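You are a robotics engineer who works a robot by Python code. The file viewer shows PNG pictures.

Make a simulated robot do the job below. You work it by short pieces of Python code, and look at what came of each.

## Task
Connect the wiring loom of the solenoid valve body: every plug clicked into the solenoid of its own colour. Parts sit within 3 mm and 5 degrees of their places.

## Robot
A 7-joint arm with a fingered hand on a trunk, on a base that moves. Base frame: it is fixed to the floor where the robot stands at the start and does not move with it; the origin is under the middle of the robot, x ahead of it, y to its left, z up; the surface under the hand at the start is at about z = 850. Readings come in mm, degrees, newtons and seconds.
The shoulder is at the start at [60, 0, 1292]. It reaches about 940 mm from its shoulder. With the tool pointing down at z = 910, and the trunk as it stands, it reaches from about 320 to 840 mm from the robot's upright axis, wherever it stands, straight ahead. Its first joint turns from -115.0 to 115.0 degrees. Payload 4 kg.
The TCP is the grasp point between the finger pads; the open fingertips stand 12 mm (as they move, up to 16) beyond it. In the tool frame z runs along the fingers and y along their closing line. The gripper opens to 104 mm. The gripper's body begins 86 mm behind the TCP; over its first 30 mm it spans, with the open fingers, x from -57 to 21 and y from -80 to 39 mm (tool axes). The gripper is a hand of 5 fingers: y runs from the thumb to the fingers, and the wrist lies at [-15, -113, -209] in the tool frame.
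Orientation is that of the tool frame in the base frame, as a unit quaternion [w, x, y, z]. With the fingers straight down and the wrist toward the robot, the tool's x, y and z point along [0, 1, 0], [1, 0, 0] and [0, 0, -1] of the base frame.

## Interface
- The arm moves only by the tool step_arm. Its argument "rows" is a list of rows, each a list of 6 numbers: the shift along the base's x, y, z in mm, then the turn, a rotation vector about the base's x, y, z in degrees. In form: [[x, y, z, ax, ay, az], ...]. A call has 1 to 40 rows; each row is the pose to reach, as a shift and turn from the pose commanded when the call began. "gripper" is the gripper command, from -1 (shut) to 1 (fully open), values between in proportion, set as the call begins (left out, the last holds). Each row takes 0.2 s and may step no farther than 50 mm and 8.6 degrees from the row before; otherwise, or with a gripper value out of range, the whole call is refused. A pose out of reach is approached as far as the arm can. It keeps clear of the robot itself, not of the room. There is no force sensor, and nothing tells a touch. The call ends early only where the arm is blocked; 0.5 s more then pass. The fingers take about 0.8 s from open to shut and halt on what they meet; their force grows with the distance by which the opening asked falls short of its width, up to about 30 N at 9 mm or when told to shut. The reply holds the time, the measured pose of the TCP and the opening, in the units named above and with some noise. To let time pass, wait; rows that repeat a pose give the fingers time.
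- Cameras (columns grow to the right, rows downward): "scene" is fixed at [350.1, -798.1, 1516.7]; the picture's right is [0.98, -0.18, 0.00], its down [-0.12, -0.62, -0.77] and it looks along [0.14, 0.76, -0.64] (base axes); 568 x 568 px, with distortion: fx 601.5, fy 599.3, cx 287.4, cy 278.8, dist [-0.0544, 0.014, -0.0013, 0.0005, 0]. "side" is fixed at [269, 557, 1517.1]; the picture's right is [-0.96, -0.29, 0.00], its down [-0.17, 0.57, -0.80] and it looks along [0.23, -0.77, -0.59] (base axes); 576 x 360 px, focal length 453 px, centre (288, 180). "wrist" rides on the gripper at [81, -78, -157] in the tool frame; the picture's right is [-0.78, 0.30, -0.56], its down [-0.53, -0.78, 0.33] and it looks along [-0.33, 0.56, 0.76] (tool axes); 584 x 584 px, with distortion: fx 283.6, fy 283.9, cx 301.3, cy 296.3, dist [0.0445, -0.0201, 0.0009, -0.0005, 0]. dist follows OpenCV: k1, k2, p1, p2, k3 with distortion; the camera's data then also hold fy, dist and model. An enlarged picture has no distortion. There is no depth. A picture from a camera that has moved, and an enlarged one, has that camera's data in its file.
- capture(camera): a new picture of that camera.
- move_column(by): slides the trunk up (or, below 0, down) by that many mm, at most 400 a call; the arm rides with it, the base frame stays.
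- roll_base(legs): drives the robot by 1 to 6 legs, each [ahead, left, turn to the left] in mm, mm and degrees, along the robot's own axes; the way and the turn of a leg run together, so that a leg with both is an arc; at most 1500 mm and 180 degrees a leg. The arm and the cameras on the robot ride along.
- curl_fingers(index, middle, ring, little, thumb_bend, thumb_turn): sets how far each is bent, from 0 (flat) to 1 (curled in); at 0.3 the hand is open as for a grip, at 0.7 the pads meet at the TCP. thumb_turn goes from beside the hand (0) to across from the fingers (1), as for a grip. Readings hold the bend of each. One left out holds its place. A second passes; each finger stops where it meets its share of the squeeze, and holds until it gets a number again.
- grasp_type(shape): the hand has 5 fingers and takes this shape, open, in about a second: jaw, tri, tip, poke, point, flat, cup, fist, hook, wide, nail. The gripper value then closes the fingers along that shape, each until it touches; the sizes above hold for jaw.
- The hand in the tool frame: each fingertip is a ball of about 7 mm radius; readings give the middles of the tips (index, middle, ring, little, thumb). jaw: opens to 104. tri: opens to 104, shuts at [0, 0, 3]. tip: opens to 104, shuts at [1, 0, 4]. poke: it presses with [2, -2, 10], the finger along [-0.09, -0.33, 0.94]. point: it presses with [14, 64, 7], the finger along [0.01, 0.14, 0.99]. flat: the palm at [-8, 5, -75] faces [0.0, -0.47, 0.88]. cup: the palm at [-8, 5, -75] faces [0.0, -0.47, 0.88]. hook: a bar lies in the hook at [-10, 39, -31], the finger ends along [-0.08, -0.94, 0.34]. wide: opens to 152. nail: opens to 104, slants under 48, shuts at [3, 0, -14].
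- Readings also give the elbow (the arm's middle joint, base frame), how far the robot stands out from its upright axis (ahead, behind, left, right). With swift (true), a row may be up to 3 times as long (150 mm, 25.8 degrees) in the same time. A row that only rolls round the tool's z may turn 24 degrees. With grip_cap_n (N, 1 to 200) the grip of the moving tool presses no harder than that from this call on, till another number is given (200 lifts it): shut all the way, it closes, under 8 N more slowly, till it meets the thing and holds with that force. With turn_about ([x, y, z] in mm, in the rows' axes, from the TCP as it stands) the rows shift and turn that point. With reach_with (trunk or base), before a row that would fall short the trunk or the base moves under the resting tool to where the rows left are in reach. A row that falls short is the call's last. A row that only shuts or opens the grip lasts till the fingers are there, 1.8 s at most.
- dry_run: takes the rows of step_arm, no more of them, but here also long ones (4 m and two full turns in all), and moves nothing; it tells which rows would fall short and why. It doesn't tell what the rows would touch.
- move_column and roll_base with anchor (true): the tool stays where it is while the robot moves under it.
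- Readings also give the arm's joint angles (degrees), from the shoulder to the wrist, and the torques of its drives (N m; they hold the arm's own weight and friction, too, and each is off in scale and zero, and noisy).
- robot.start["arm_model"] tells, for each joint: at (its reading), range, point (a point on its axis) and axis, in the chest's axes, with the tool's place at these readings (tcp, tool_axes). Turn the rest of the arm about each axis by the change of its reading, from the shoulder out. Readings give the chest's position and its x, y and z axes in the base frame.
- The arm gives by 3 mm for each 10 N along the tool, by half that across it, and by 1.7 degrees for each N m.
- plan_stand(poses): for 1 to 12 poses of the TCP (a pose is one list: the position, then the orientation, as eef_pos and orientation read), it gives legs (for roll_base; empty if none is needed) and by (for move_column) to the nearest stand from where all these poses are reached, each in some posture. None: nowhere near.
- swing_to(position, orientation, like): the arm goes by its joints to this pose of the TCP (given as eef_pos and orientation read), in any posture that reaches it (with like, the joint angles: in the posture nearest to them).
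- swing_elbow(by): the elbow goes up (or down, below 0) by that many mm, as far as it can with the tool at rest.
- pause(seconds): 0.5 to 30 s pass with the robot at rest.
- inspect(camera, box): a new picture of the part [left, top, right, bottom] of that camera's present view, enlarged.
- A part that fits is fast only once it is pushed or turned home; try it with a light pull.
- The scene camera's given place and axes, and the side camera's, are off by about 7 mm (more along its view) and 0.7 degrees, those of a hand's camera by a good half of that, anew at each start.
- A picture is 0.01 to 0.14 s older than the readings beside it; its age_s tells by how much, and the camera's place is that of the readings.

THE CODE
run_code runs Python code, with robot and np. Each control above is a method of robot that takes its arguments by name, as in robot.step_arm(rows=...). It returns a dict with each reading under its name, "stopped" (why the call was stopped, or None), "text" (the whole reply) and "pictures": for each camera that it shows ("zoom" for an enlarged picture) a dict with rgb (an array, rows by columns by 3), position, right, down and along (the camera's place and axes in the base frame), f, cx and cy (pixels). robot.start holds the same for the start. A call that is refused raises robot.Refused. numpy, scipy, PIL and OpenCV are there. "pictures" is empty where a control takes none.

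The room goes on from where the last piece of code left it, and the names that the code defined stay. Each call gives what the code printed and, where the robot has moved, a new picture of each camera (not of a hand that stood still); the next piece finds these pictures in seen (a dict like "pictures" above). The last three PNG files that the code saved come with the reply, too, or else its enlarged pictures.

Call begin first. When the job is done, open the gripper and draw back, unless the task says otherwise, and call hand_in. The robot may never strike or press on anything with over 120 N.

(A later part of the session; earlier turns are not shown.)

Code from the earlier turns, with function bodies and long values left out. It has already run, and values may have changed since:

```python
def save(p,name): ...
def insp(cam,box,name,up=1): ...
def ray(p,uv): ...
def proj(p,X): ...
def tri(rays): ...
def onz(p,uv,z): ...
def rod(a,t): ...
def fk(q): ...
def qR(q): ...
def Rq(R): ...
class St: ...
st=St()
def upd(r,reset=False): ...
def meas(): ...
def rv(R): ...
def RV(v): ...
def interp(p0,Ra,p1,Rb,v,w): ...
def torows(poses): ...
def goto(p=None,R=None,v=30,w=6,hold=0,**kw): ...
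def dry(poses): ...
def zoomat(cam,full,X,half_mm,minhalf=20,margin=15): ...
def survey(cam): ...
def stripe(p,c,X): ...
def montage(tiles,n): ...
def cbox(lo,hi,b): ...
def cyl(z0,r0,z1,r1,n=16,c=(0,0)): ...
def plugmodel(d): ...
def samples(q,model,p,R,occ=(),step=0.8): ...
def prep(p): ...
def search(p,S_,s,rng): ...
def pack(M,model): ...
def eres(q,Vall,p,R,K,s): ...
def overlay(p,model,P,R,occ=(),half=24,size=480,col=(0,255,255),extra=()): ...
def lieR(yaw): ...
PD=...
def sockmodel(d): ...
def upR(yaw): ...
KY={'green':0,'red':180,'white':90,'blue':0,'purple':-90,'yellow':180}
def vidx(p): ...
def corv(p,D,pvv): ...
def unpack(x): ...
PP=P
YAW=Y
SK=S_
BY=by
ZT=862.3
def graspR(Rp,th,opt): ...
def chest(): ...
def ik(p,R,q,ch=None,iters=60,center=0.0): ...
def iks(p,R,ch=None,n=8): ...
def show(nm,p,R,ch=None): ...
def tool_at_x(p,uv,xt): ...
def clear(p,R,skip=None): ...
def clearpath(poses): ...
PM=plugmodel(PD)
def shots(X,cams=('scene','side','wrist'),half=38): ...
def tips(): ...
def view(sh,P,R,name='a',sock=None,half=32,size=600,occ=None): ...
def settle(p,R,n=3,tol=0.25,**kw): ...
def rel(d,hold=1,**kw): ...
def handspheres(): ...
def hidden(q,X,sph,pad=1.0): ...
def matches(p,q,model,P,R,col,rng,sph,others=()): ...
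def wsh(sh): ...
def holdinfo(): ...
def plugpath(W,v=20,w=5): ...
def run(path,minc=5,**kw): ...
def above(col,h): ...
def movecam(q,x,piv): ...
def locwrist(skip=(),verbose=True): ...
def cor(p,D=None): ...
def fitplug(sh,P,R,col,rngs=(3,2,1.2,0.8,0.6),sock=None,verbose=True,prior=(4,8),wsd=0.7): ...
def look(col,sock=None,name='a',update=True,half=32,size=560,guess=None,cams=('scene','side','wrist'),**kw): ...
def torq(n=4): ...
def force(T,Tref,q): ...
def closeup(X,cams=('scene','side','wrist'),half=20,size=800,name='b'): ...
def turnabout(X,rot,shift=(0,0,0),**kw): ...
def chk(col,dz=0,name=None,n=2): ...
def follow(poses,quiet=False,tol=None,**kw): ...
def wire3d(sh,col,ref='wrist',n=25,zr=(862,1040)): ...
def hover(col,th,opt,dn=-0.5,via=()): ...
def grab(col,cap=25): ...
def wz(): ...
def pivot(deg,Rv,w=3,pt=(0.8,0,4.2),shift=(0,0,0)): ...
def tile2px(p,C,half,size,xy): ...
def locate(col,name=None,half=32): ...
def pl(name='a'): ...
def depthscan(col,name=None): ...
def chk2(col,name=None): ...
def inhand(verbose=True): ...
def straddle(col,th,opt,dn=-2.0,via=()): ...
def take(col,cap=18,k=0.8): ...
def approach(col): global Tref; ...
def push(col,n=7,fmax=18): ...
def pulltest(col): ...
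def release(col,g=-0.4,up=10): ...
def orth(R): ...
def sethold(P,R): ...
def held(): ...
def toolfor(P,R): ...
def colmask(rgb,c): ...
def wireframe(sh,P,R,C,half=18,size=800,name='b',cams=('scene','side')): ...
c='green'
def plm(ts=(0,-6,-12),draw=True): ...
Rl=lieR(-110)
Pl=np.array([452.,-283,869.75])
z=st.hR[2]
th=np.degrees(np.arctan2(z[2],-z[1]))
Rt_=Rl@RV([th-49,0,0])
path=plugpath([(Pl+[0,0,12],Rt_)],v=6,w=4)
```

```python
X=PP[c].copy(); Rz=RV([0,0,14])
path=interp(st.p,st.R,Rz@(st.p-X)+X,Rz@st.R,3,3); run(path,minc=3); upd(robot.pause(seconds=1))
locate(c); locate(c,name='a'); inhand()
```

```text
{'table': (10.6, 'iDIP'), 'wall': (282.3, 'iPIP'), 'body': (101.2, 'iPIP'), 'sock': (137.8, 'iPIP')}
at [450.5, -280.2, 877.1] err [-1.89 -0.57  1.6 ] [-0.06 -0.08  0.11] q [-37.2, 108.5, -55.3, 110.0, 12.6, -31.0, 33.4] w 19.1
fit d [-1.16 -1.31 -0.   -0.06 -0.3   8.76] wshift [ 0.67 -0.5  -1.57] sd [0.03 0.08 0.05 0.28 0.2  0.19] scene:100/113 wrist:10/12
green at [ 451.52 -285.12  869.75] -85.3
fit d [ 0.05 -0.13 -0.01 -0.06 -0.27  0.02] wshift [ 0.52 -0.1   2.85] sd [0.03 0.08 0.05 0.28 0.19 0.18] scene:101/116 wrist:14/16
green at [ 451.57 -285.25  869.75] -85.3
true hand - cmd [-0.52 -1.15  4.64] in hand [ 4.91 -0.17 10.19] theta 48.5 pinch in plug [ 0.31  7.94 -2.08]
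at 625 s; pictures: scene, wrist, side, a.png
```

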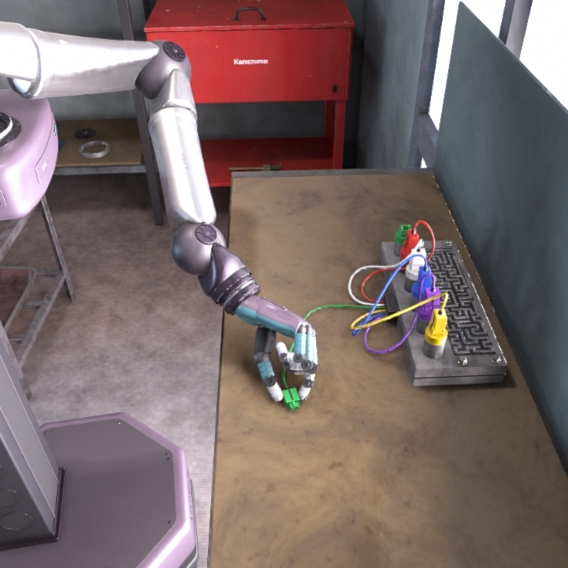

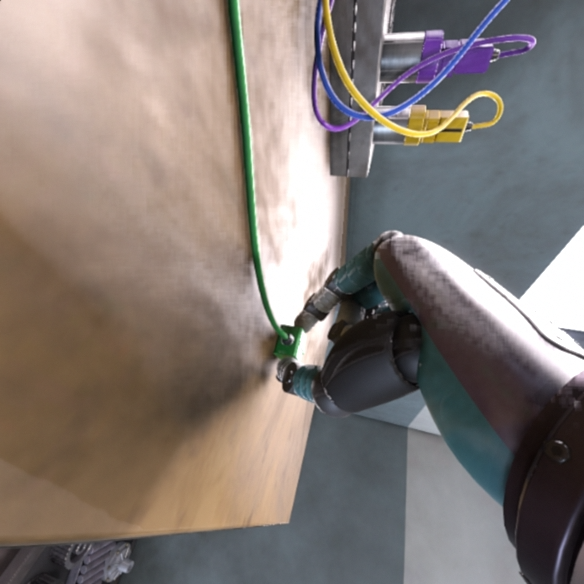

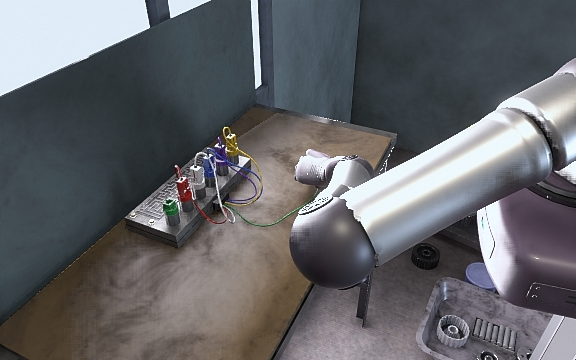

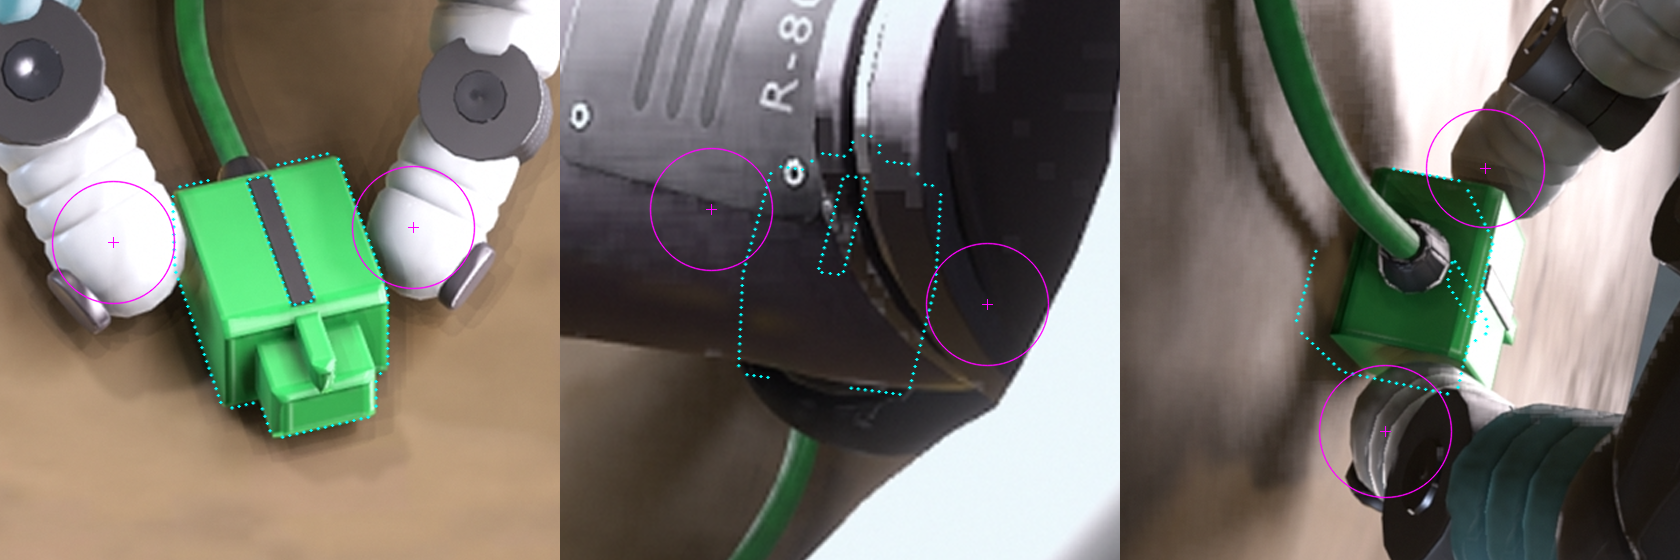

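```python
X=PP[c].copy(); Rz=RV([0,0,11]); Rl=lieR(YAW[c])
path=interp(st.p,st.R,Rz@(st.p-X)+X+Rl@np.array([0,-1.5,-2.5]),Rz@st.R,3,3); run(path,minc=3); upd(robot.pause(seconds=1))
locate(c); upd(robot.pause(seconds=2)); locate(c,name='a'); inhand()
print('cmd pinch',lieR(YAW[c]).T@(st.p+st.R@np.array([0.3,0,3.4])-PP[c]), 'tool y in plug',lieR(YAW[c]).T@st.R[:,1])
```

```text
{'table': (9.1, 'iDIP'), 'wall': (292.5, 'iPIP'), 'body': (111.4, 'iPIP'), 'sock': (147.5, 'iPIP')}
at [449.4, -279.1, 875.0] err [-1.7  -2.01  1.  ] [ 0.06  0.11 -0.11] q [-34.9, 110.9, -54.4, 112.7, 13.7, -46.2, 28.1] w 19.0
fit d [-0.45 -0.18 -0.01 -0.24 -0.26  1.93] wshift [-0.22 -0.05 -0.33] sd [0.03 0.08 0.05 0.28 0.2  0.19] scene:102/121 wrist:10/11
green at [ 451.12 -285.43  869.75] -83.3
fit d [-0.01  0.01 -0.01 -0.2  -0.24  0.02] wshift [-0.11 -0.14 -0.3 ] sd [0.03 0.08 0.05 0.28 0.2  0.19] scene:102/121 wrist:15/18
green at [ 451.12 -285.42  869.75] -83.3
true hand - cmd [-1.24 -1.35  1.42] in hand [-0.37  0.59  9.06] theta 48.5 pinch in plug [-0.45  3.23 -4.71]
cmd pinch [ 0.93  1.79 -5.91] tool y in plug [1.   0.04 0.06]
at 630 s; pictures: scene, wrist, side, a.png
```

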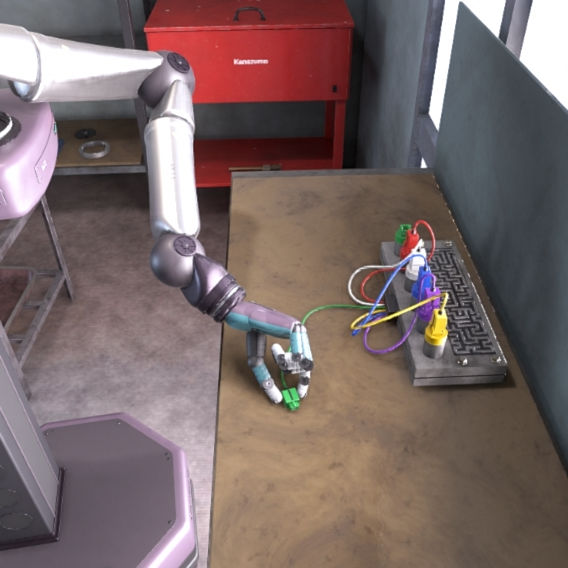

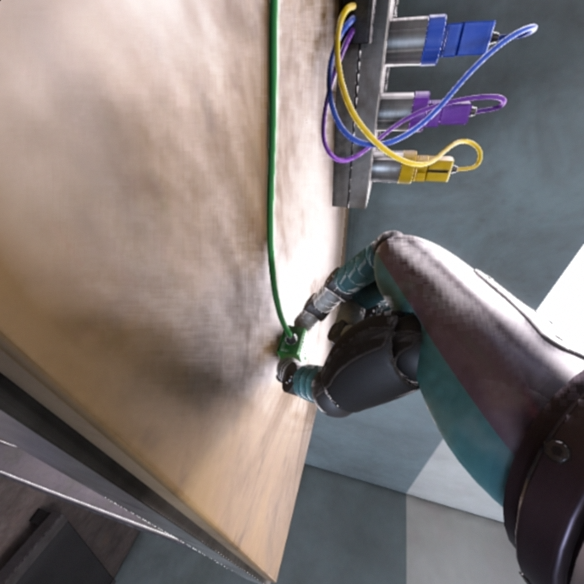

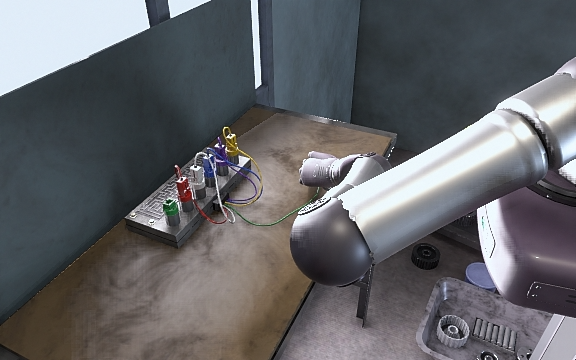

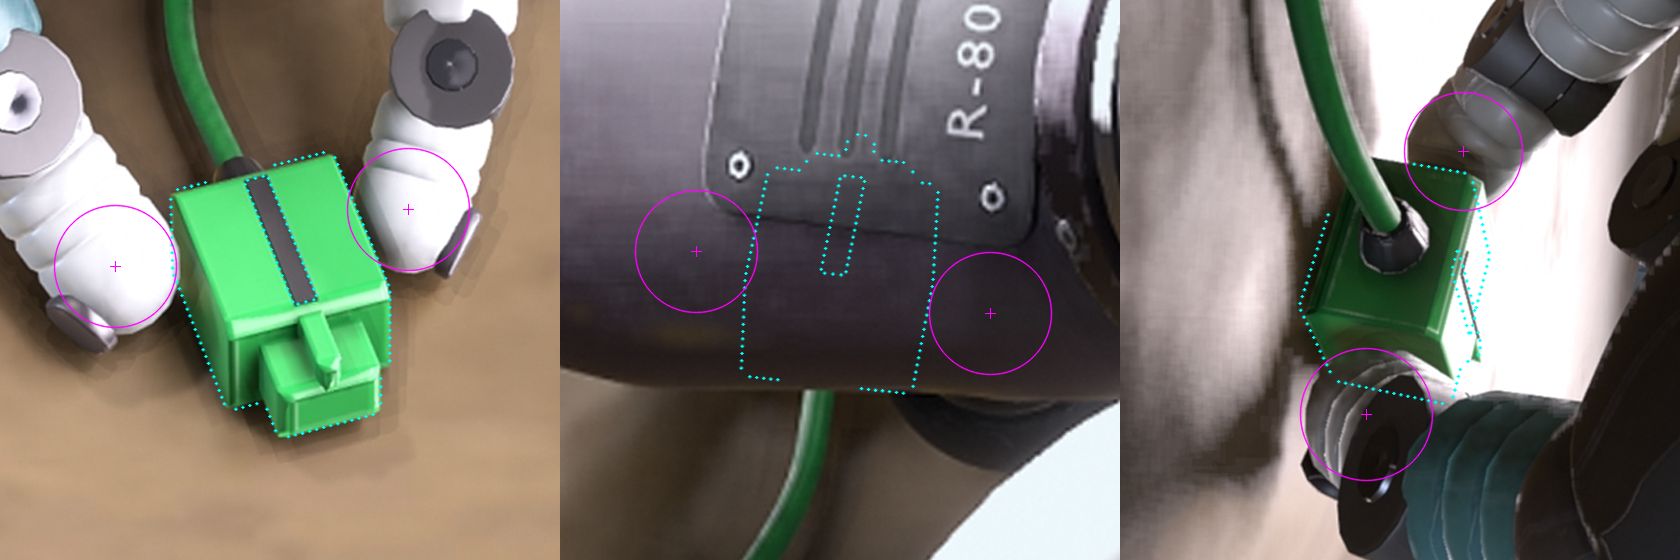

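```python
goto(gripper=-1,grip_cap_n=4,hold=6,quiet=True); goto(gripper=-1,grip_cap_n=8,hold=3,quiet=True)
sethold(PP[c],lieR(YAW[c])); goto(st.p+[0,0,25],v=6); upd(robot.pause(seconds=1)); look(c,rngs=(4,3,2,1.2,0.8,0.6)); inhand()
```

```text
at [449.4, -279.3, 900.6] err [-1.7  -2.21  1.6 ] [ 0.14  0.19 -0.14] q [-34.1, 107.5, -56.1, 115.6, 9.8, -47.9, 28.8] w 11.5
fit d [-1.32 -1.87 -0.12 -2.78 -1.13 -2.84] wshift [ 0.21  0.39 -0.53] sd [0.09 0.46 0.55 0.37 0.26 0.21] scene:97/102 wrist:16/16
held at [-3.41 -2.1  10.43] theta 46.1 tool y in plug [1.   0.03 0.01] tips in plug [array([14.61,  1.93, -6.37]), array([-14.29,   2.13,  -8.69])]
true hand - cmd [-1.29 -1.81  0.39] in hand [-1.98 -0.72  9.42] theta 45.8 pinch in plug [ 0.7   2.58 -5.9 ]
at 635 s; pictures: scene, wrist, side, a.png
```

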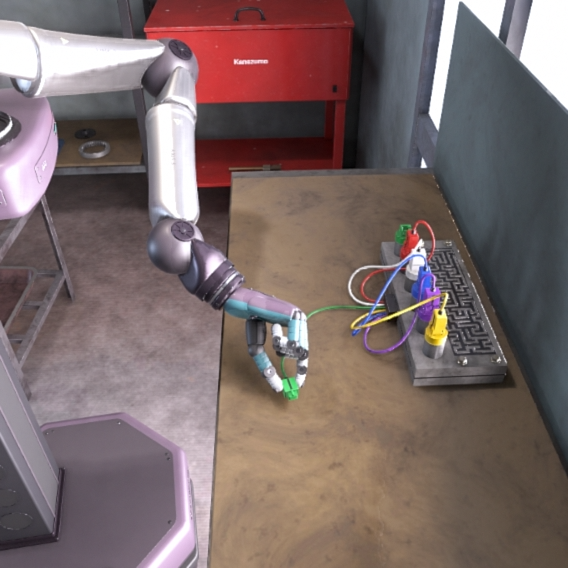

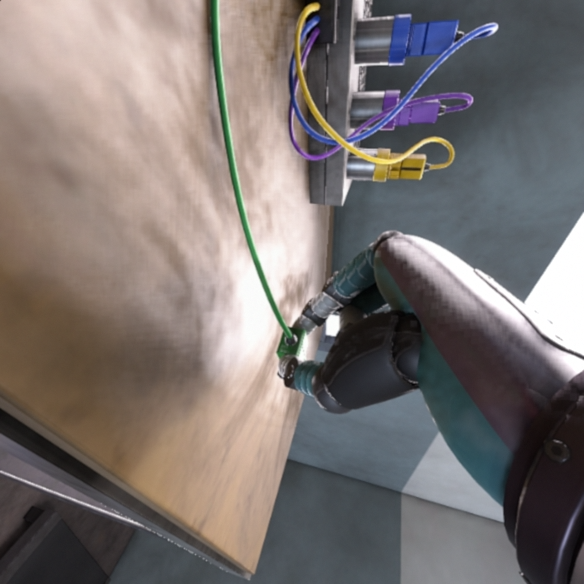

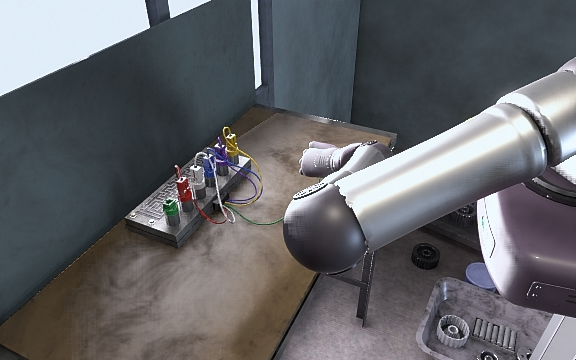

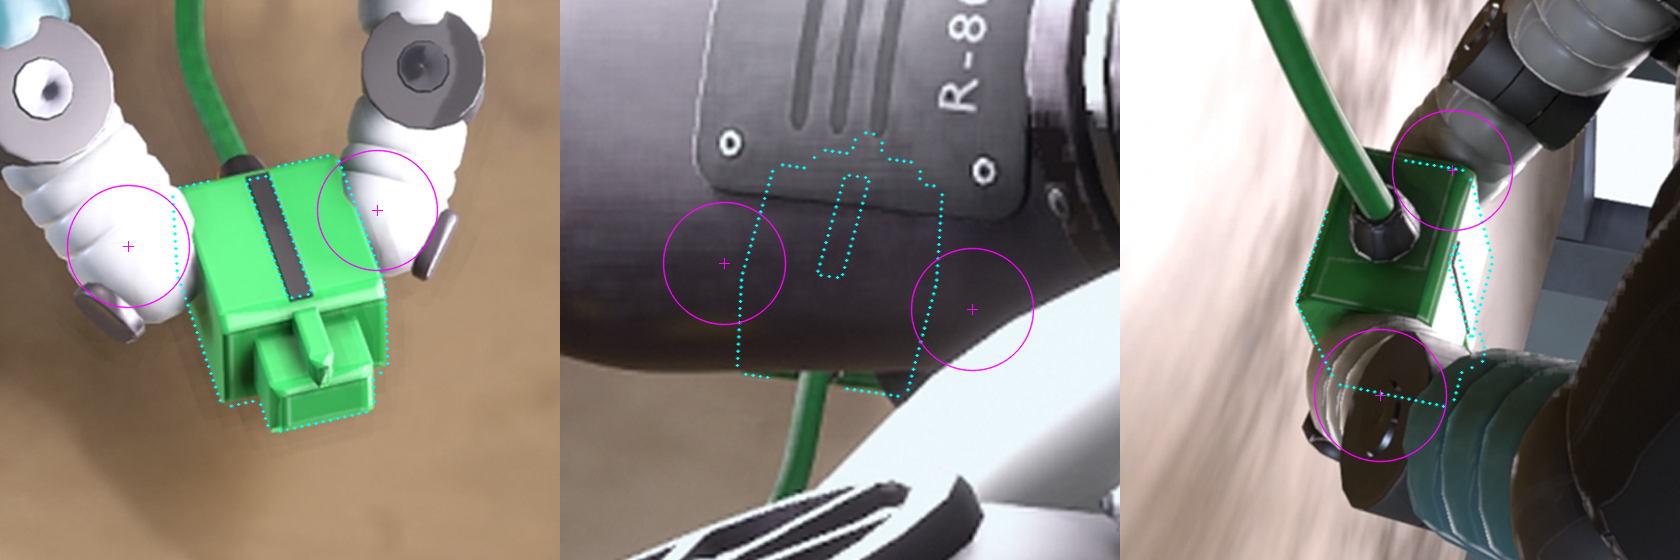

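```python
Rv=upR(-90); Pv=np.array([470.,-265,ZT+PD[6]])
path=plugpath([(Pv+[0,0,22],Rv),(Pv+[0,0,8],Rv)],v=5,w=4); run(path,minc=3)
look(c,rngs=(4,3,2,1.2,0.8,0.6),prior=(4,10)); inhand(); print('plug off',Rv.T@(st.P-Pv),'rot',rv(Rv.T@st.Rp))
```

```text
{'table': (28.1, 'lPIP'), 'wall': (267.5, 'iPIP'), 'body': (90.3, 'mPIP'), 'sock': (131.7, 'iPIP')}
at [471.2, -271.3, 899.9] err [-0.85 -1.46  1.02] [-0.14 -0.12  0.04] q [25.3, 92.7, -50.4, 72.4, -66.2, -95.7, 91.4] w 11.5
fit d [ 1.87 -1.64  3.63  0.12 -1.37  3.14] wshift [-0.24 -0.49 -0.25] sd [0.14 0.56 0.43 0.31 0.24 0.42] side:51/66 wrist:34/42
held at [-2.02 -0.22  6.71] theta 46.3 tool y in plug [1.   0.08 0.03] tips in plug [array([12.77,  0.99, -2.44]), array([-14.88,  -0.07,  -4.64])]
true hand - cmd [ 0.31 -1.97  1.22] in hand [-1.45 -0.58  8.95] theta 46.3 pinch in plug [ 0.53  2.61 -5.2 ]
plug off [  1.87   1.64 -11.63] rot [ 0.12  1.37 -3.14]
at 642 s; pictures: scene, wrist, side, a.png
```

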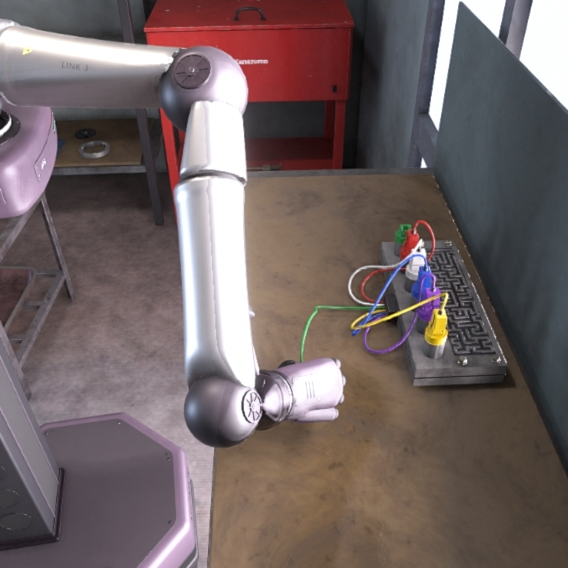

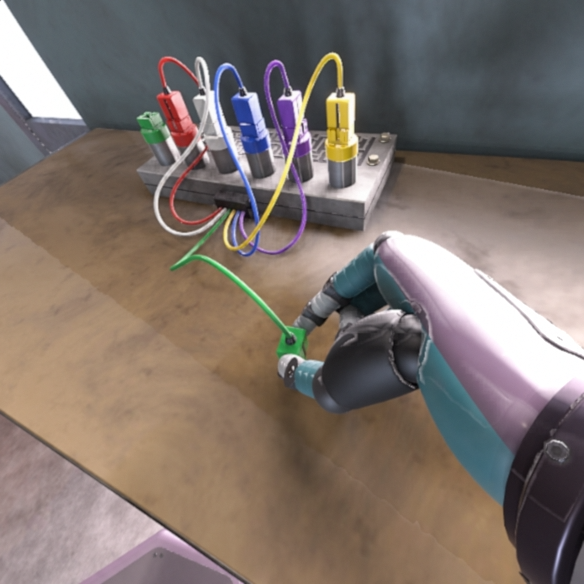

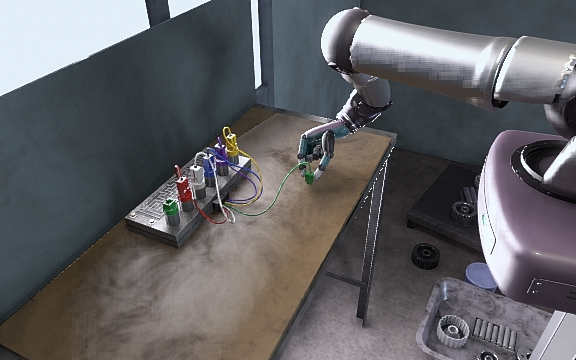

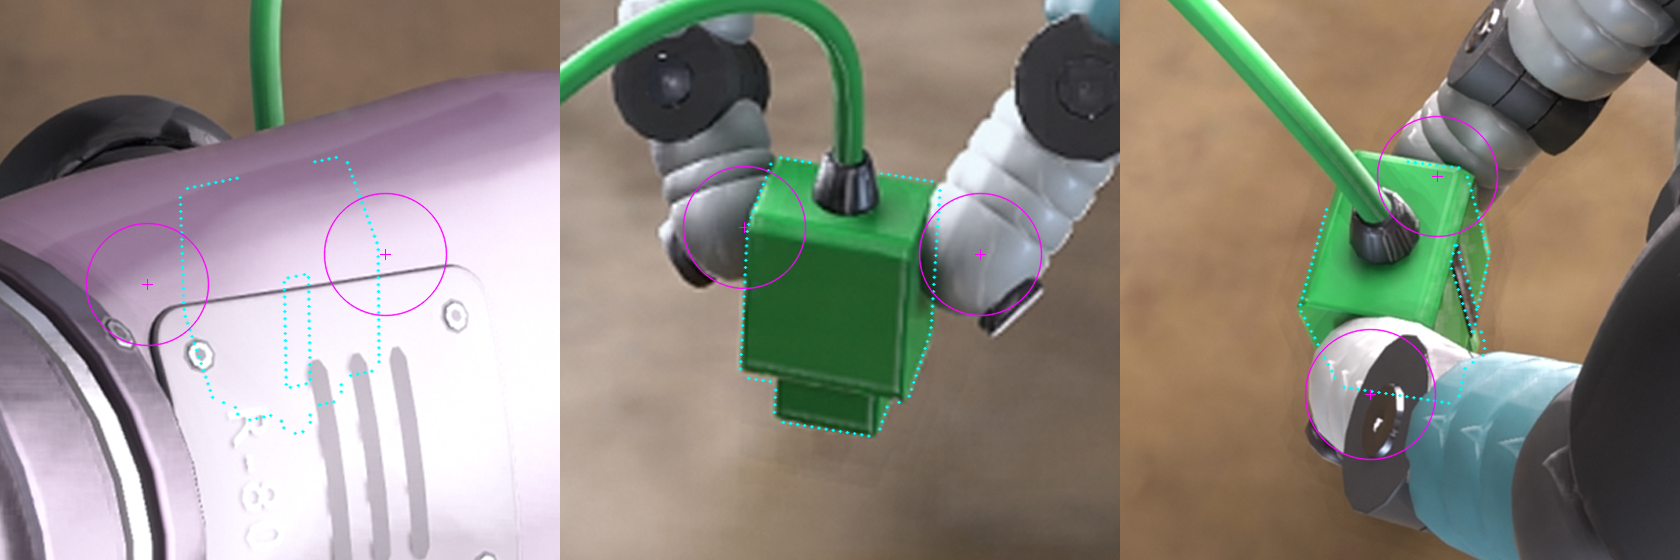

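```python
goto(gripper=-1,grip_cap_n=4,hold=2,quiet=True)
follow(plugpath([(Pv+[0,0,3],Rv)],v=3)); Tref,_=torq(2)
follow(plugpath([(Pv+[0,0,-2.5],Rv)],v=2)); T,q=torq(2); print('F',force(T,Tref,q))
st.P,st.Rp=Pv.copy(),Rv; pl()
follow(pivot(20,Rv,shift=Rv[:,1]*0.5+[0,0,-1.2])); T,q=torq(2); print('F',force(T,Tref,q))
st.P[2]=Pv[2]; plm(ts=(0,-4,2))
```

```text
at [468.8, -270.4, 890.3] err [-1.36 -2.2   0.04] [ 0.01 -0.03  0.  ] q [24.7, 92.8, -49.8, 74.3, -65.0, -93.6, 92.2] w 13.3
at [469.0, -269.7, 887.1] err [-1.16 -1.5   2.34] [0.09 0.04 0.03] q [25.0, 93.4, -49.5, 73.7, -64.9, -93.4, 92.2] w 14.2
F [0.39 0.39 3.23]
fit d [-0.43  1.02 -0.3   0.43  0.28 -2.71] wshift [-0.06 -0.59  0.25] sd [0.15 0.57 0.43 0.35 0.28 0.41] side:39/48 wrist:40/47
true hand - cmd [-0.64 -1.24  1.61] in hand [ 0.02 -0.24  7.86] theta 46.7 pinch in plug [ 0.22  2.87 -3.43]
plug off [-0.43 -1.02  0.3 ] rot [ 0.43 -0.28  2.71]
at [470.1, -268.6, 887.3] err [-0.06 -0.96  2.71] [ 0.16  0.07 -0.14] q [13.7, 88.5, -52.6, 88.9, -58.1, -82.1, 78.0] w 14.7
F [0.76 1.53 4.7 ]
fit d [ 0.8  -3.26 -2.57 -7.65  1.71 -7.1 ] wshift [ 0.44 -2.09  4.21] sd [0.23 0.92 0.71 0.87 0.38 0.31] side:34/36 wrist:37/37
0 -> [0.36 2.24 2.59] [-7.72  0.08  3.97]
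fit d [ 0.28 -1.45 -1.47 -2.49  1.09 -7.24] wshift [ 1.58 -0.55  1.08] sd [0.26 1.01 0.78 0.9  0.3  0.36] side:39/39 wrist:21/24
-4 -> [-0.15  0.42  1.23] [-6.58  0.59  4.16]
fit d [ 0.78 -3.29 -2.74 -9.41  1.63 -7.05] wshift [ 0.24 -2.13  4.13] sd [0.23 0.92 0.7  0.9  0.38 0.31] side:33/35 wrist:37/37
2 -> [0.35 2.26 2.62] [-7.49  0.24  3.92]
true hand - cmd [ 0.44 -2.93  6.75] in hand [-2.2  -0.5  13.17] theta 58.8 pinch in plug [ 0.59  2.93 -9.64]
at 651 s; pictures: scene, wrist, side, a.png, b.png
```

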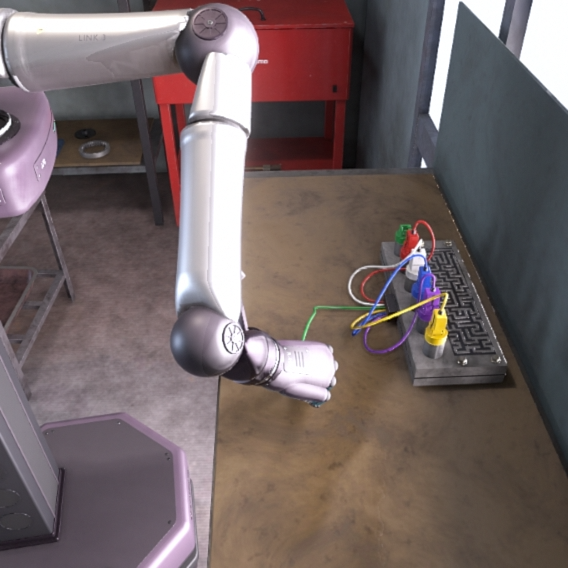

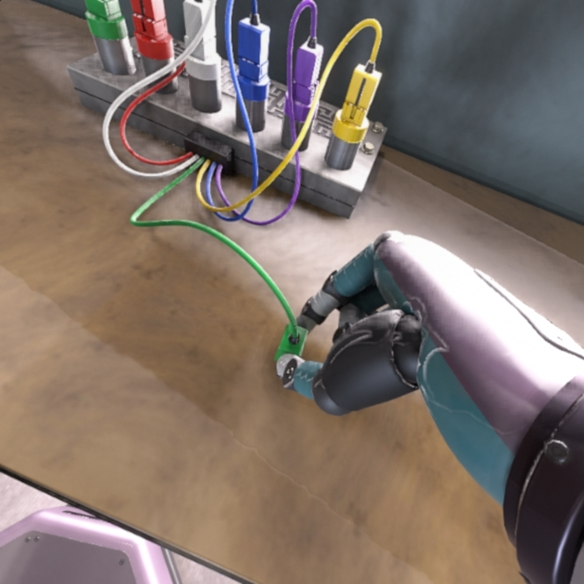

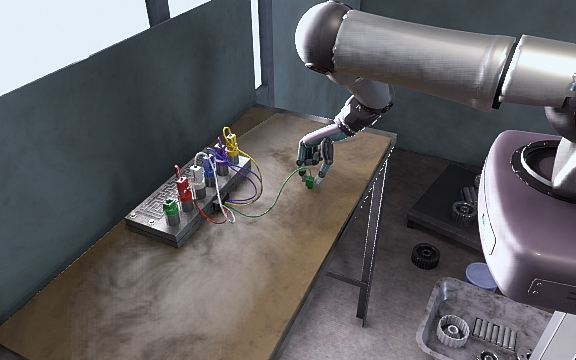

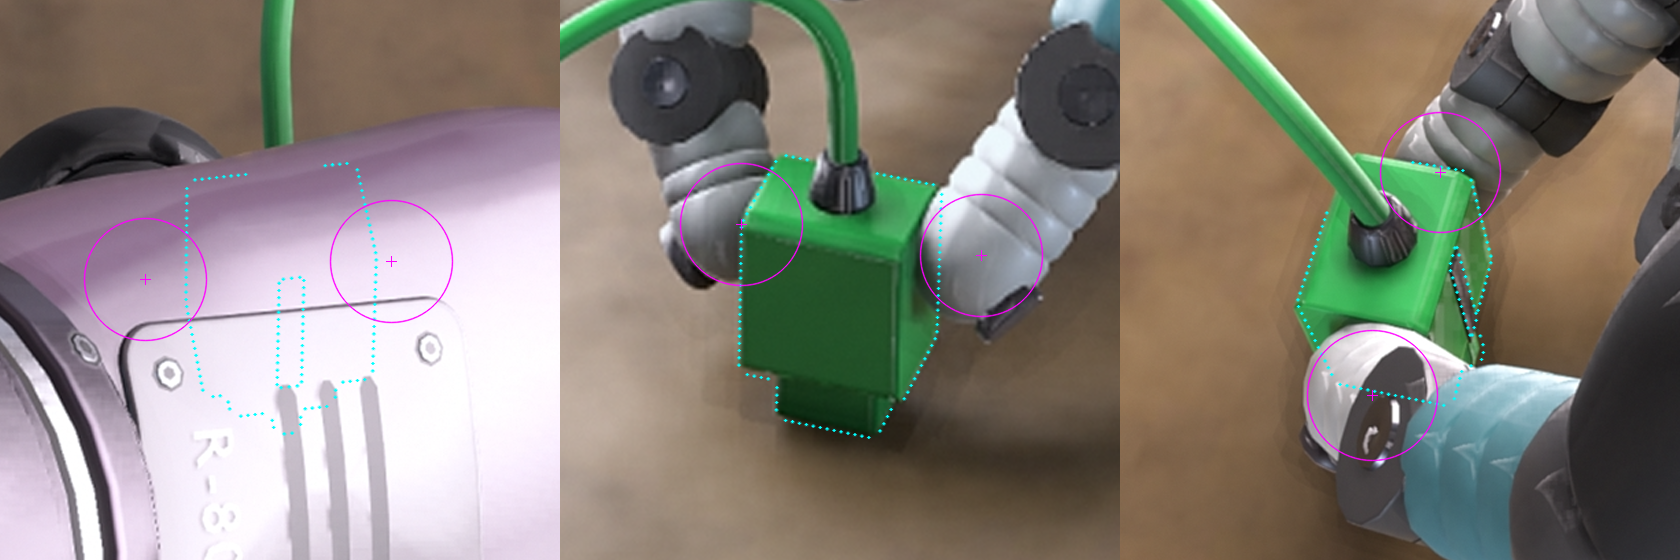

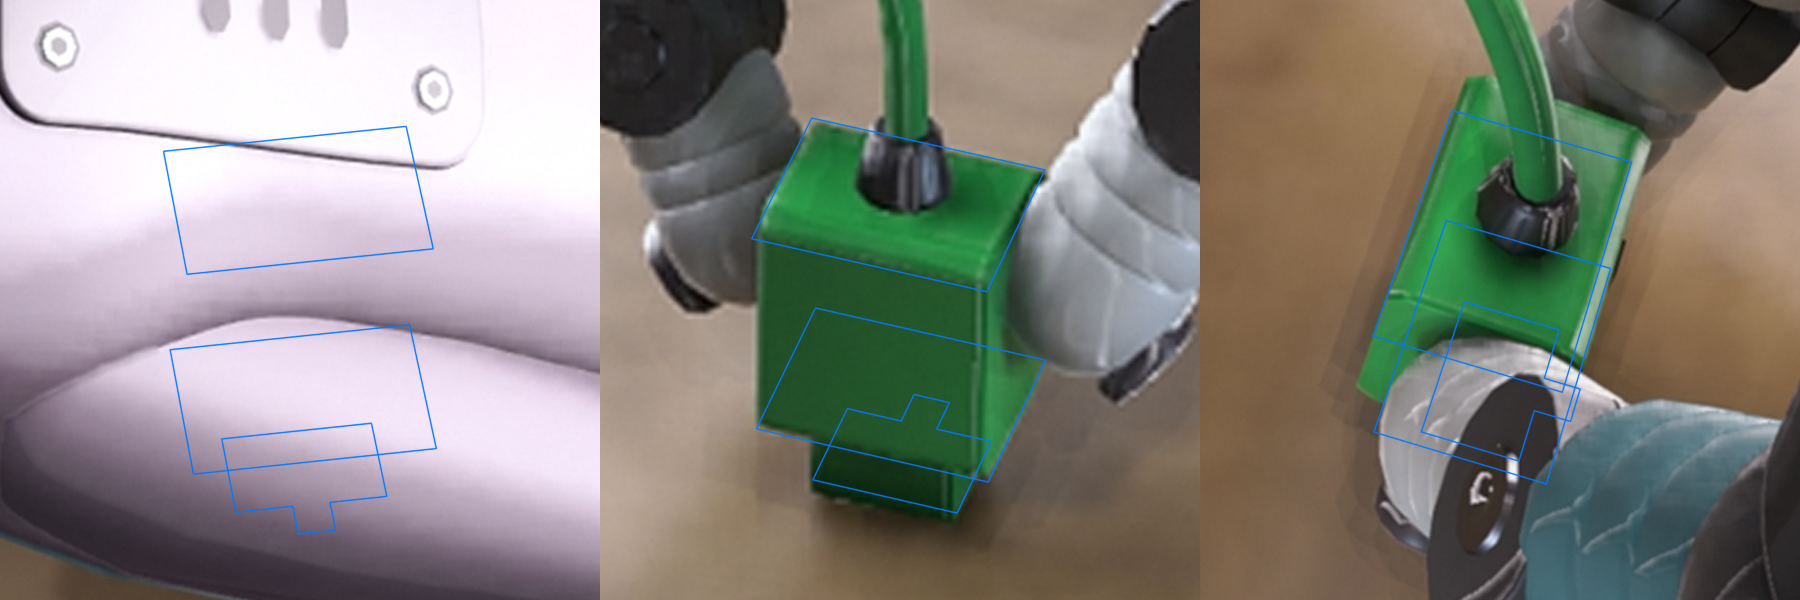

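```python
def stand(ts=(2,0,-3,-6,-10,-15),cams=('scene','side','wrist')):
    # fit with the nose kept on the table
    Pg=st.P.copy(); sh=shots(Pg,half=44); st.sh=sh; out=[]
    for t in ts:
        Rg=Rv@RV([t,0,3]); a=np.radians(-t); P_=Pg.copy(); P_[2]=ZT+18.7*np.cos(a)+4.4*abs(np.sin(a))
        P_,R_=fitplug(sh,P_,Rg,c,rngs=(2.5,1.5,1.0,0.7),prior=(np.array([3,3,0.1]),np.array([.5,3,6])),wsd=1.0,verbose=False)
        n=0
        sph=handspheres(); info=[]
        for k,p in wsh(sh).items():
            q=cor(p); M,s=matches(p,q,PM,P_,R_,c,0.45,sph); n+=len(M); info.append(len(M))
        out.append((n,P_,R_,st.wshift.copy())); print(t,'->',Rv.T@(P_-Pv),rv(Rv.T@R_),info,st.wshift)
    out.sort(key=lambda a:-a[0]); _,st.P,st.Rp,st.wshift=out[0]; inhand()
    wireframe(wsh(sh),st.P,st.Rp,st.P,half=24,size=600,name='b',cams=cams)
follow(pivot(15,Rv,shift=Rv[:,1]*1.2+[0,0,-1.2])); T,q=torq(2); print('F',force(T,Tref,q))
st.P=Pv+Rv@np.array([0,0.5,0]); stand()
```

```text
at [467.8, -269.4, 885.3] err [-2.36 -1.55  1.4 ] [-0.02 -0.02 -0.08] q [4.5, 85.8, -54.6, 99.1, -50.1, -73.4, 67.5] w 14.6
F [1.68 1.59 4.67]
2 -> [ 0.93  1.25 -0.1 ] [1.51 0.17 3.56] [0, 33, 12] [ 0.1   1.66 -0.21]
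0 -> [0.82 0.42 0.05] [-0.64  0.97  2.17] [0, 41, 23] [ 1.26  2.02 -0.33]
-3 -> [ 0.77  0.58 -0.16] [-3.08  0.95  4.95] [0, 33, 27] [1.32 1.78 0.14]
-6 -> [ 0.59  0.26 -0.34] [-4.59  1.92  3.23] [0, 41, 25] [ 1.81  1.23 -1.78]
-10 -> [ 0.69  0.2  -0.46] [-9.28  2.81  0.81] [0, 40, 16] [ 0.88  0.71 -0.32]
-15 -> [ 0.97  0.25 -0.49] [-14.37   3.36  -2.41] [0, 35, 9] [ 0.01 -0.28  0.09]
true hand - cmd [-0.26 -1.46 -0.06] in hand [3.66 0.28 3.08] theta 76.8 pinch in plug [-0.4   3.19  1.07]
at 653 s; pictures: scene, wrist, side, b.png
```

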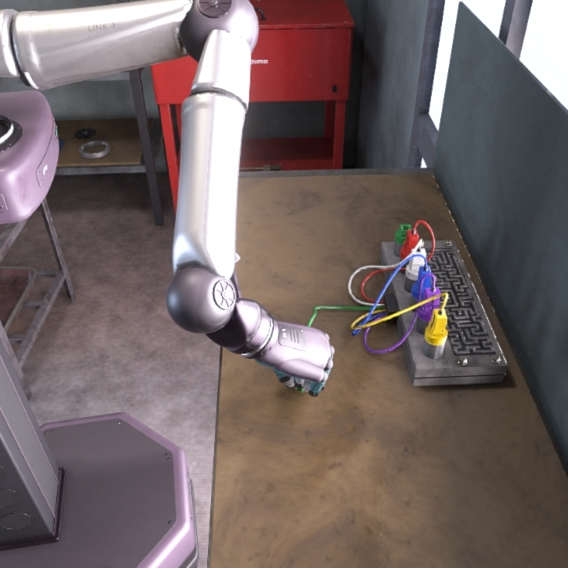

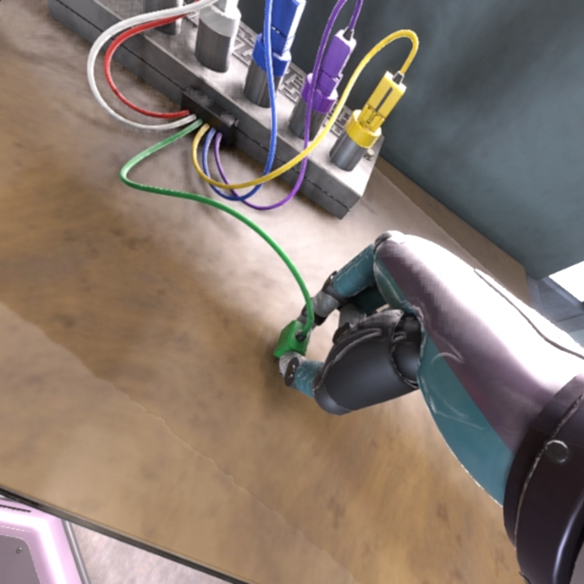

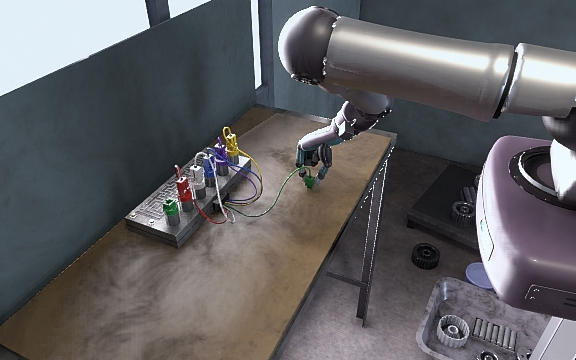

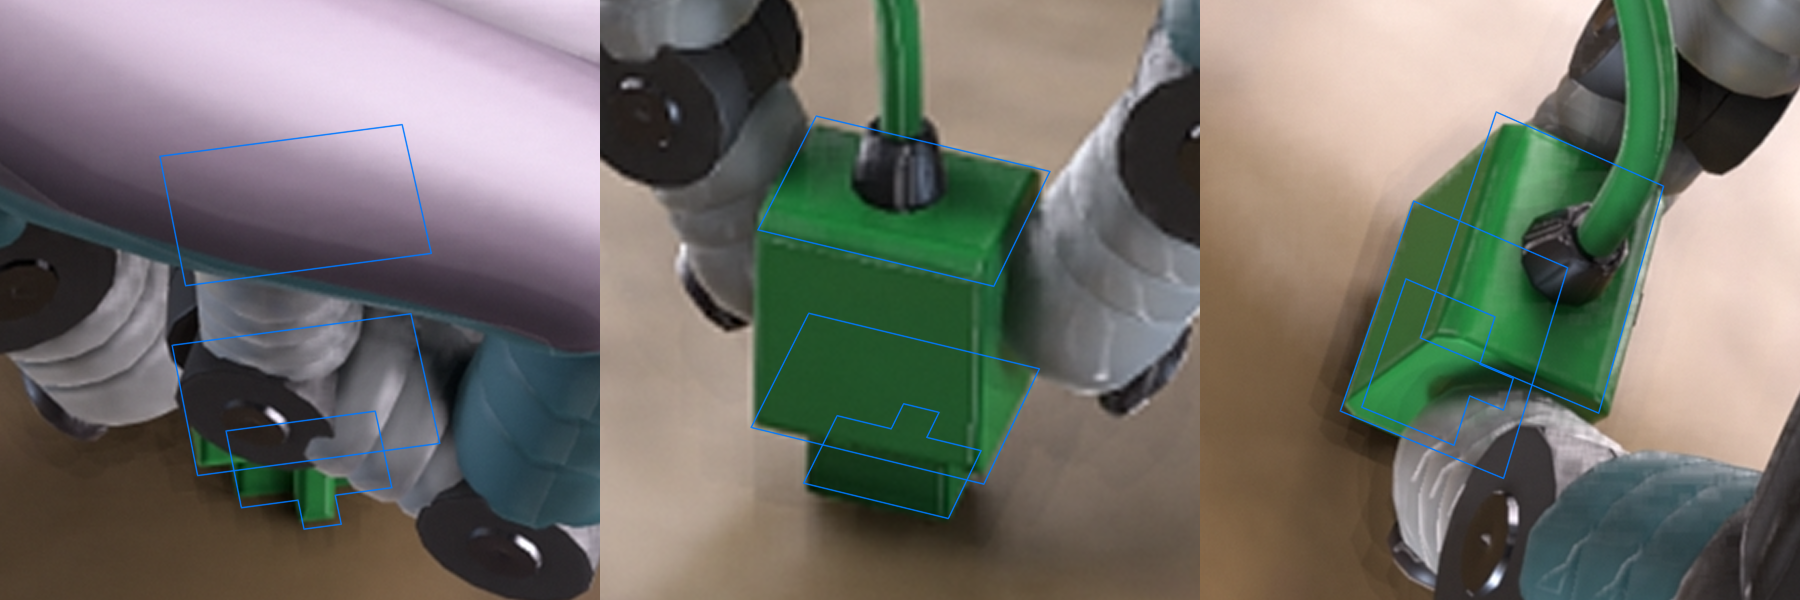

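```python
follow(pivot(15,Rv,shift=Rv[:,1]*0.3+[0,0,-0.6])); T,q=torq(2); print('F',force(T,Tref,q))
stand(ts=(2,0,-3,-6,-10))
```

```text
at [469.1, -267.1, 885.9] err [-1.06 -0.04  2.37] [-0.11 -0.05  0.  ] q [-5.1, 86.3, -55.1, 106.6, -37.6, -64.5, 56.5] w 14.6
F [2.51 2.57 3.89]
2 -> [ 0.84  0.88 -0.16] [1.72 0.95 4.12] [46, 25, 16] [-1.47  1.24 -1.56]
0 -> [ 0.86 -0.1   0.03] [-1.14  0.73  2.77] [48, 30, 25] [-1.19  1.49 -1.56]
-3 -> [ 0.83 -0.31 -0.24] [-3.54  0.64  2.72] [45, 41, 33] [-0.7   1.09 -0.99]
-6 -> [ 0.77 -0.45 -0.42] [-5.21  0.9   2.85] [47, 43, 24] [-0.2   0.72 -0.4 ]
-10 -> [ 0.92 -0.38 -0.62] [-9.52  0.47  4.2 ] [42, 32, 21] [0.03 0.38 0.63]
true hand - cmd [-1.6   0.5   1.56] in hand [2.46 1.93 3.68] theta 92.7 pinch in plug [-2.02  2.07 -0.33]
at 655 s; pictures: scene, wrist, side, b.png
```

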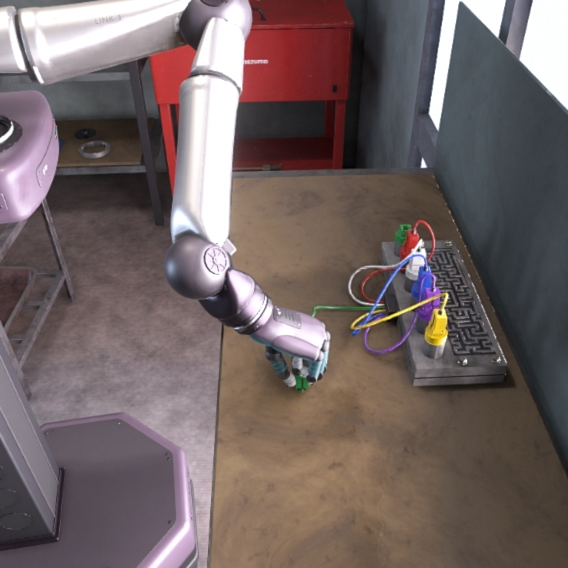

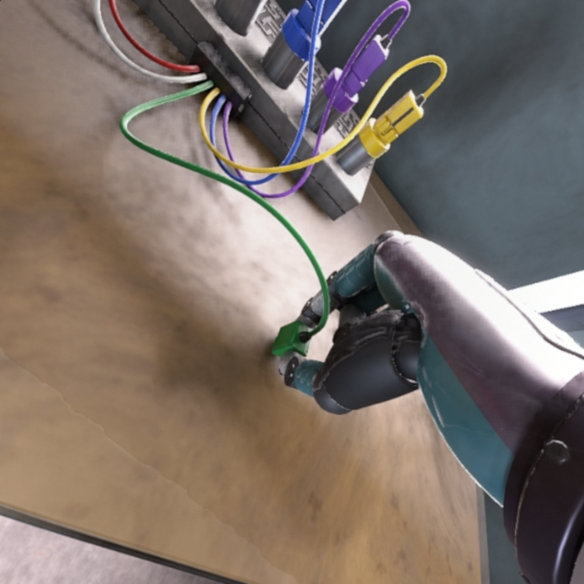

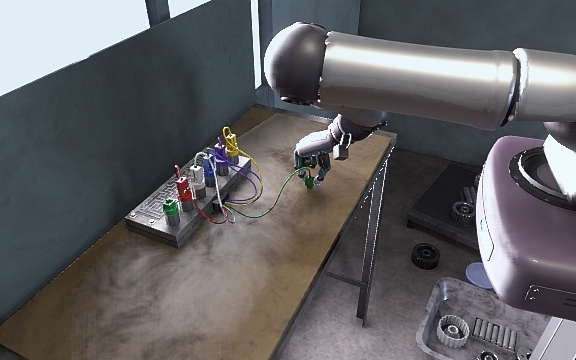

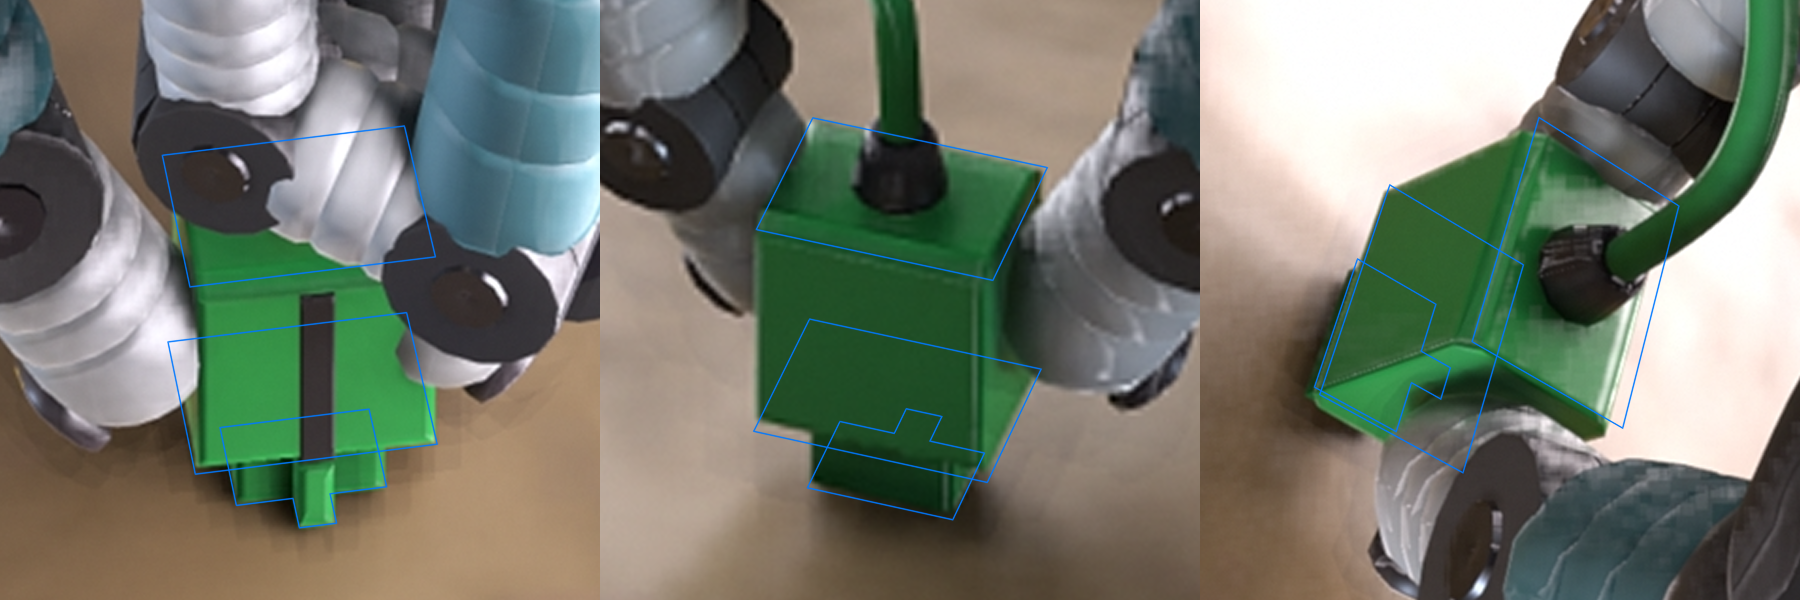

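```python
Rs=upR(KY[c]+BY); Pf=SK[c]-Rs[:,2]*(PD[6]-7.8)
for th in (93,100,105,110,115,120):
    Rt=graspR(Rs,th,'A'); p=Pf+Rs@np.array([0,2.5,1])-Rt@np.array([.3,0,3.4])
    print(th,clear(p,Rt))
    print('   ',dry([(p+[0,0,60],Rt),(p,Rt)]).split('\n')[0])
```

```text
93 {'table': (105.3, 'iDIP'), 'wall': (69.4, 'wrist'), 'body': (67.6, 'iDIP'), 'sock': (-5.6, 'tIP')}
    every row is in reach
100 {'table': (104.6, 'iDIP'), 'wall': (83.3, 'lPIP'), 'body': (66.9, 'iDIP'), 'sock': (-5.9, 'tIP')}
    every row is in reach
105 {'table': (104.0, 'iDIP'), 'wall': (88.2, 'lPIP'), 'body': (66.3, 'iDIP'), 'sock': (-6.1, 'tIP')}
    every row is in reach
110 {'table': (103.2, 'iDIP'), 'wall': (93.4, 'lPIP'), 'body': (65.5, 'iDIP'), 'sock': (-6.1, 'tIP')}
    every row is in reach
115 {'table': (102.3, 'iDIP'), 'wall': (98.7, 'lPIP'), 'body': (64.6, 'iDIP'), 'sock': (-6.1, 'tIP')}
    every row is in reach
120 {'table': (101.3, 'iDIP'), 'wall': (104.2, 'lPIP'), 'body': (63.6, 'iDIP'), 'sock': (-5.8, 'tIP')}
    every row is in reach
at 655 s; pictures: scene, wrist, side
```

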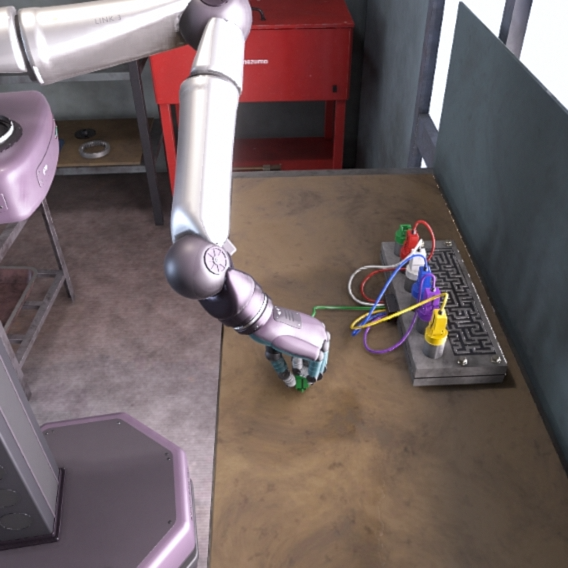

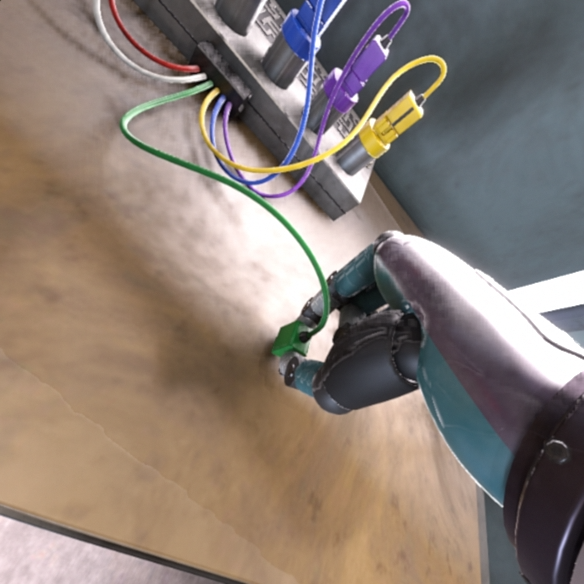

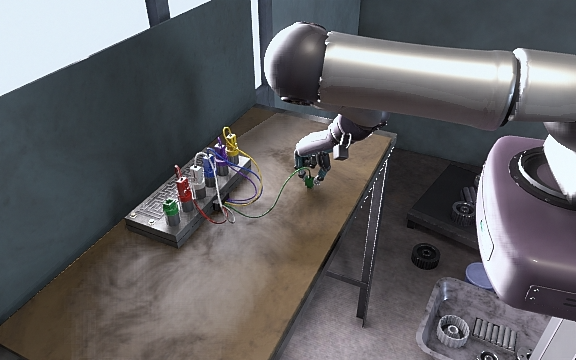

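```python
follow(pivot(14,Rv,shift=Rv[:,1]*1.0+[0,0,-0.6])); T,q=torq(2); print('F',force(T,Tref,q))
stand(ts=(2,0,-3,-6,-10))
```

```text
at [469.5, -267.7, 884.8] err [-0.66 -0.68  1.92] [ 0.16  0.16 -0.01] q [-14.8, 89.8, -55.2, 110.9, -22.8, -56.5, 46.9] w 13.8
F [4.14 3.11 3.99]
2 -> [ 0.95  1.16 -0.22] [1.65 0.73 4.22] [69, 21, 17] [ 0.32 -0.18 -1.06]
0 -> [ 1.02  0.54 -0.11] [-0.36  0.59  3.72] [75, 22, 18] [ 0.27  0.18 -1.4 ]
-3 -> [ 1.04  0.29 -0.36] [-2.4   0.27  3.51] [71, 23, 20] [ 0.57 -0.18 -1.65]
-6 -> [ 1.12 -0.03 -0.51] [-5.06 -0.19  3.68] [67, 22, 20] [ 0.6  -0.09 -1.55]
-10 -> [ 1.1  -0.   -0.66] [-9.35 -0.27  3.76] [64, 23, 15] [-0.04  0.15 -0.79]
true hand - cmd [-0.39  0.    1.5 ] in hand [2.59 0.96 2.58] theta 109.7 pinch in plug [-0.96  2.43  0.04]
at 658 s; pictures: scene, wrist, side, b.png
```

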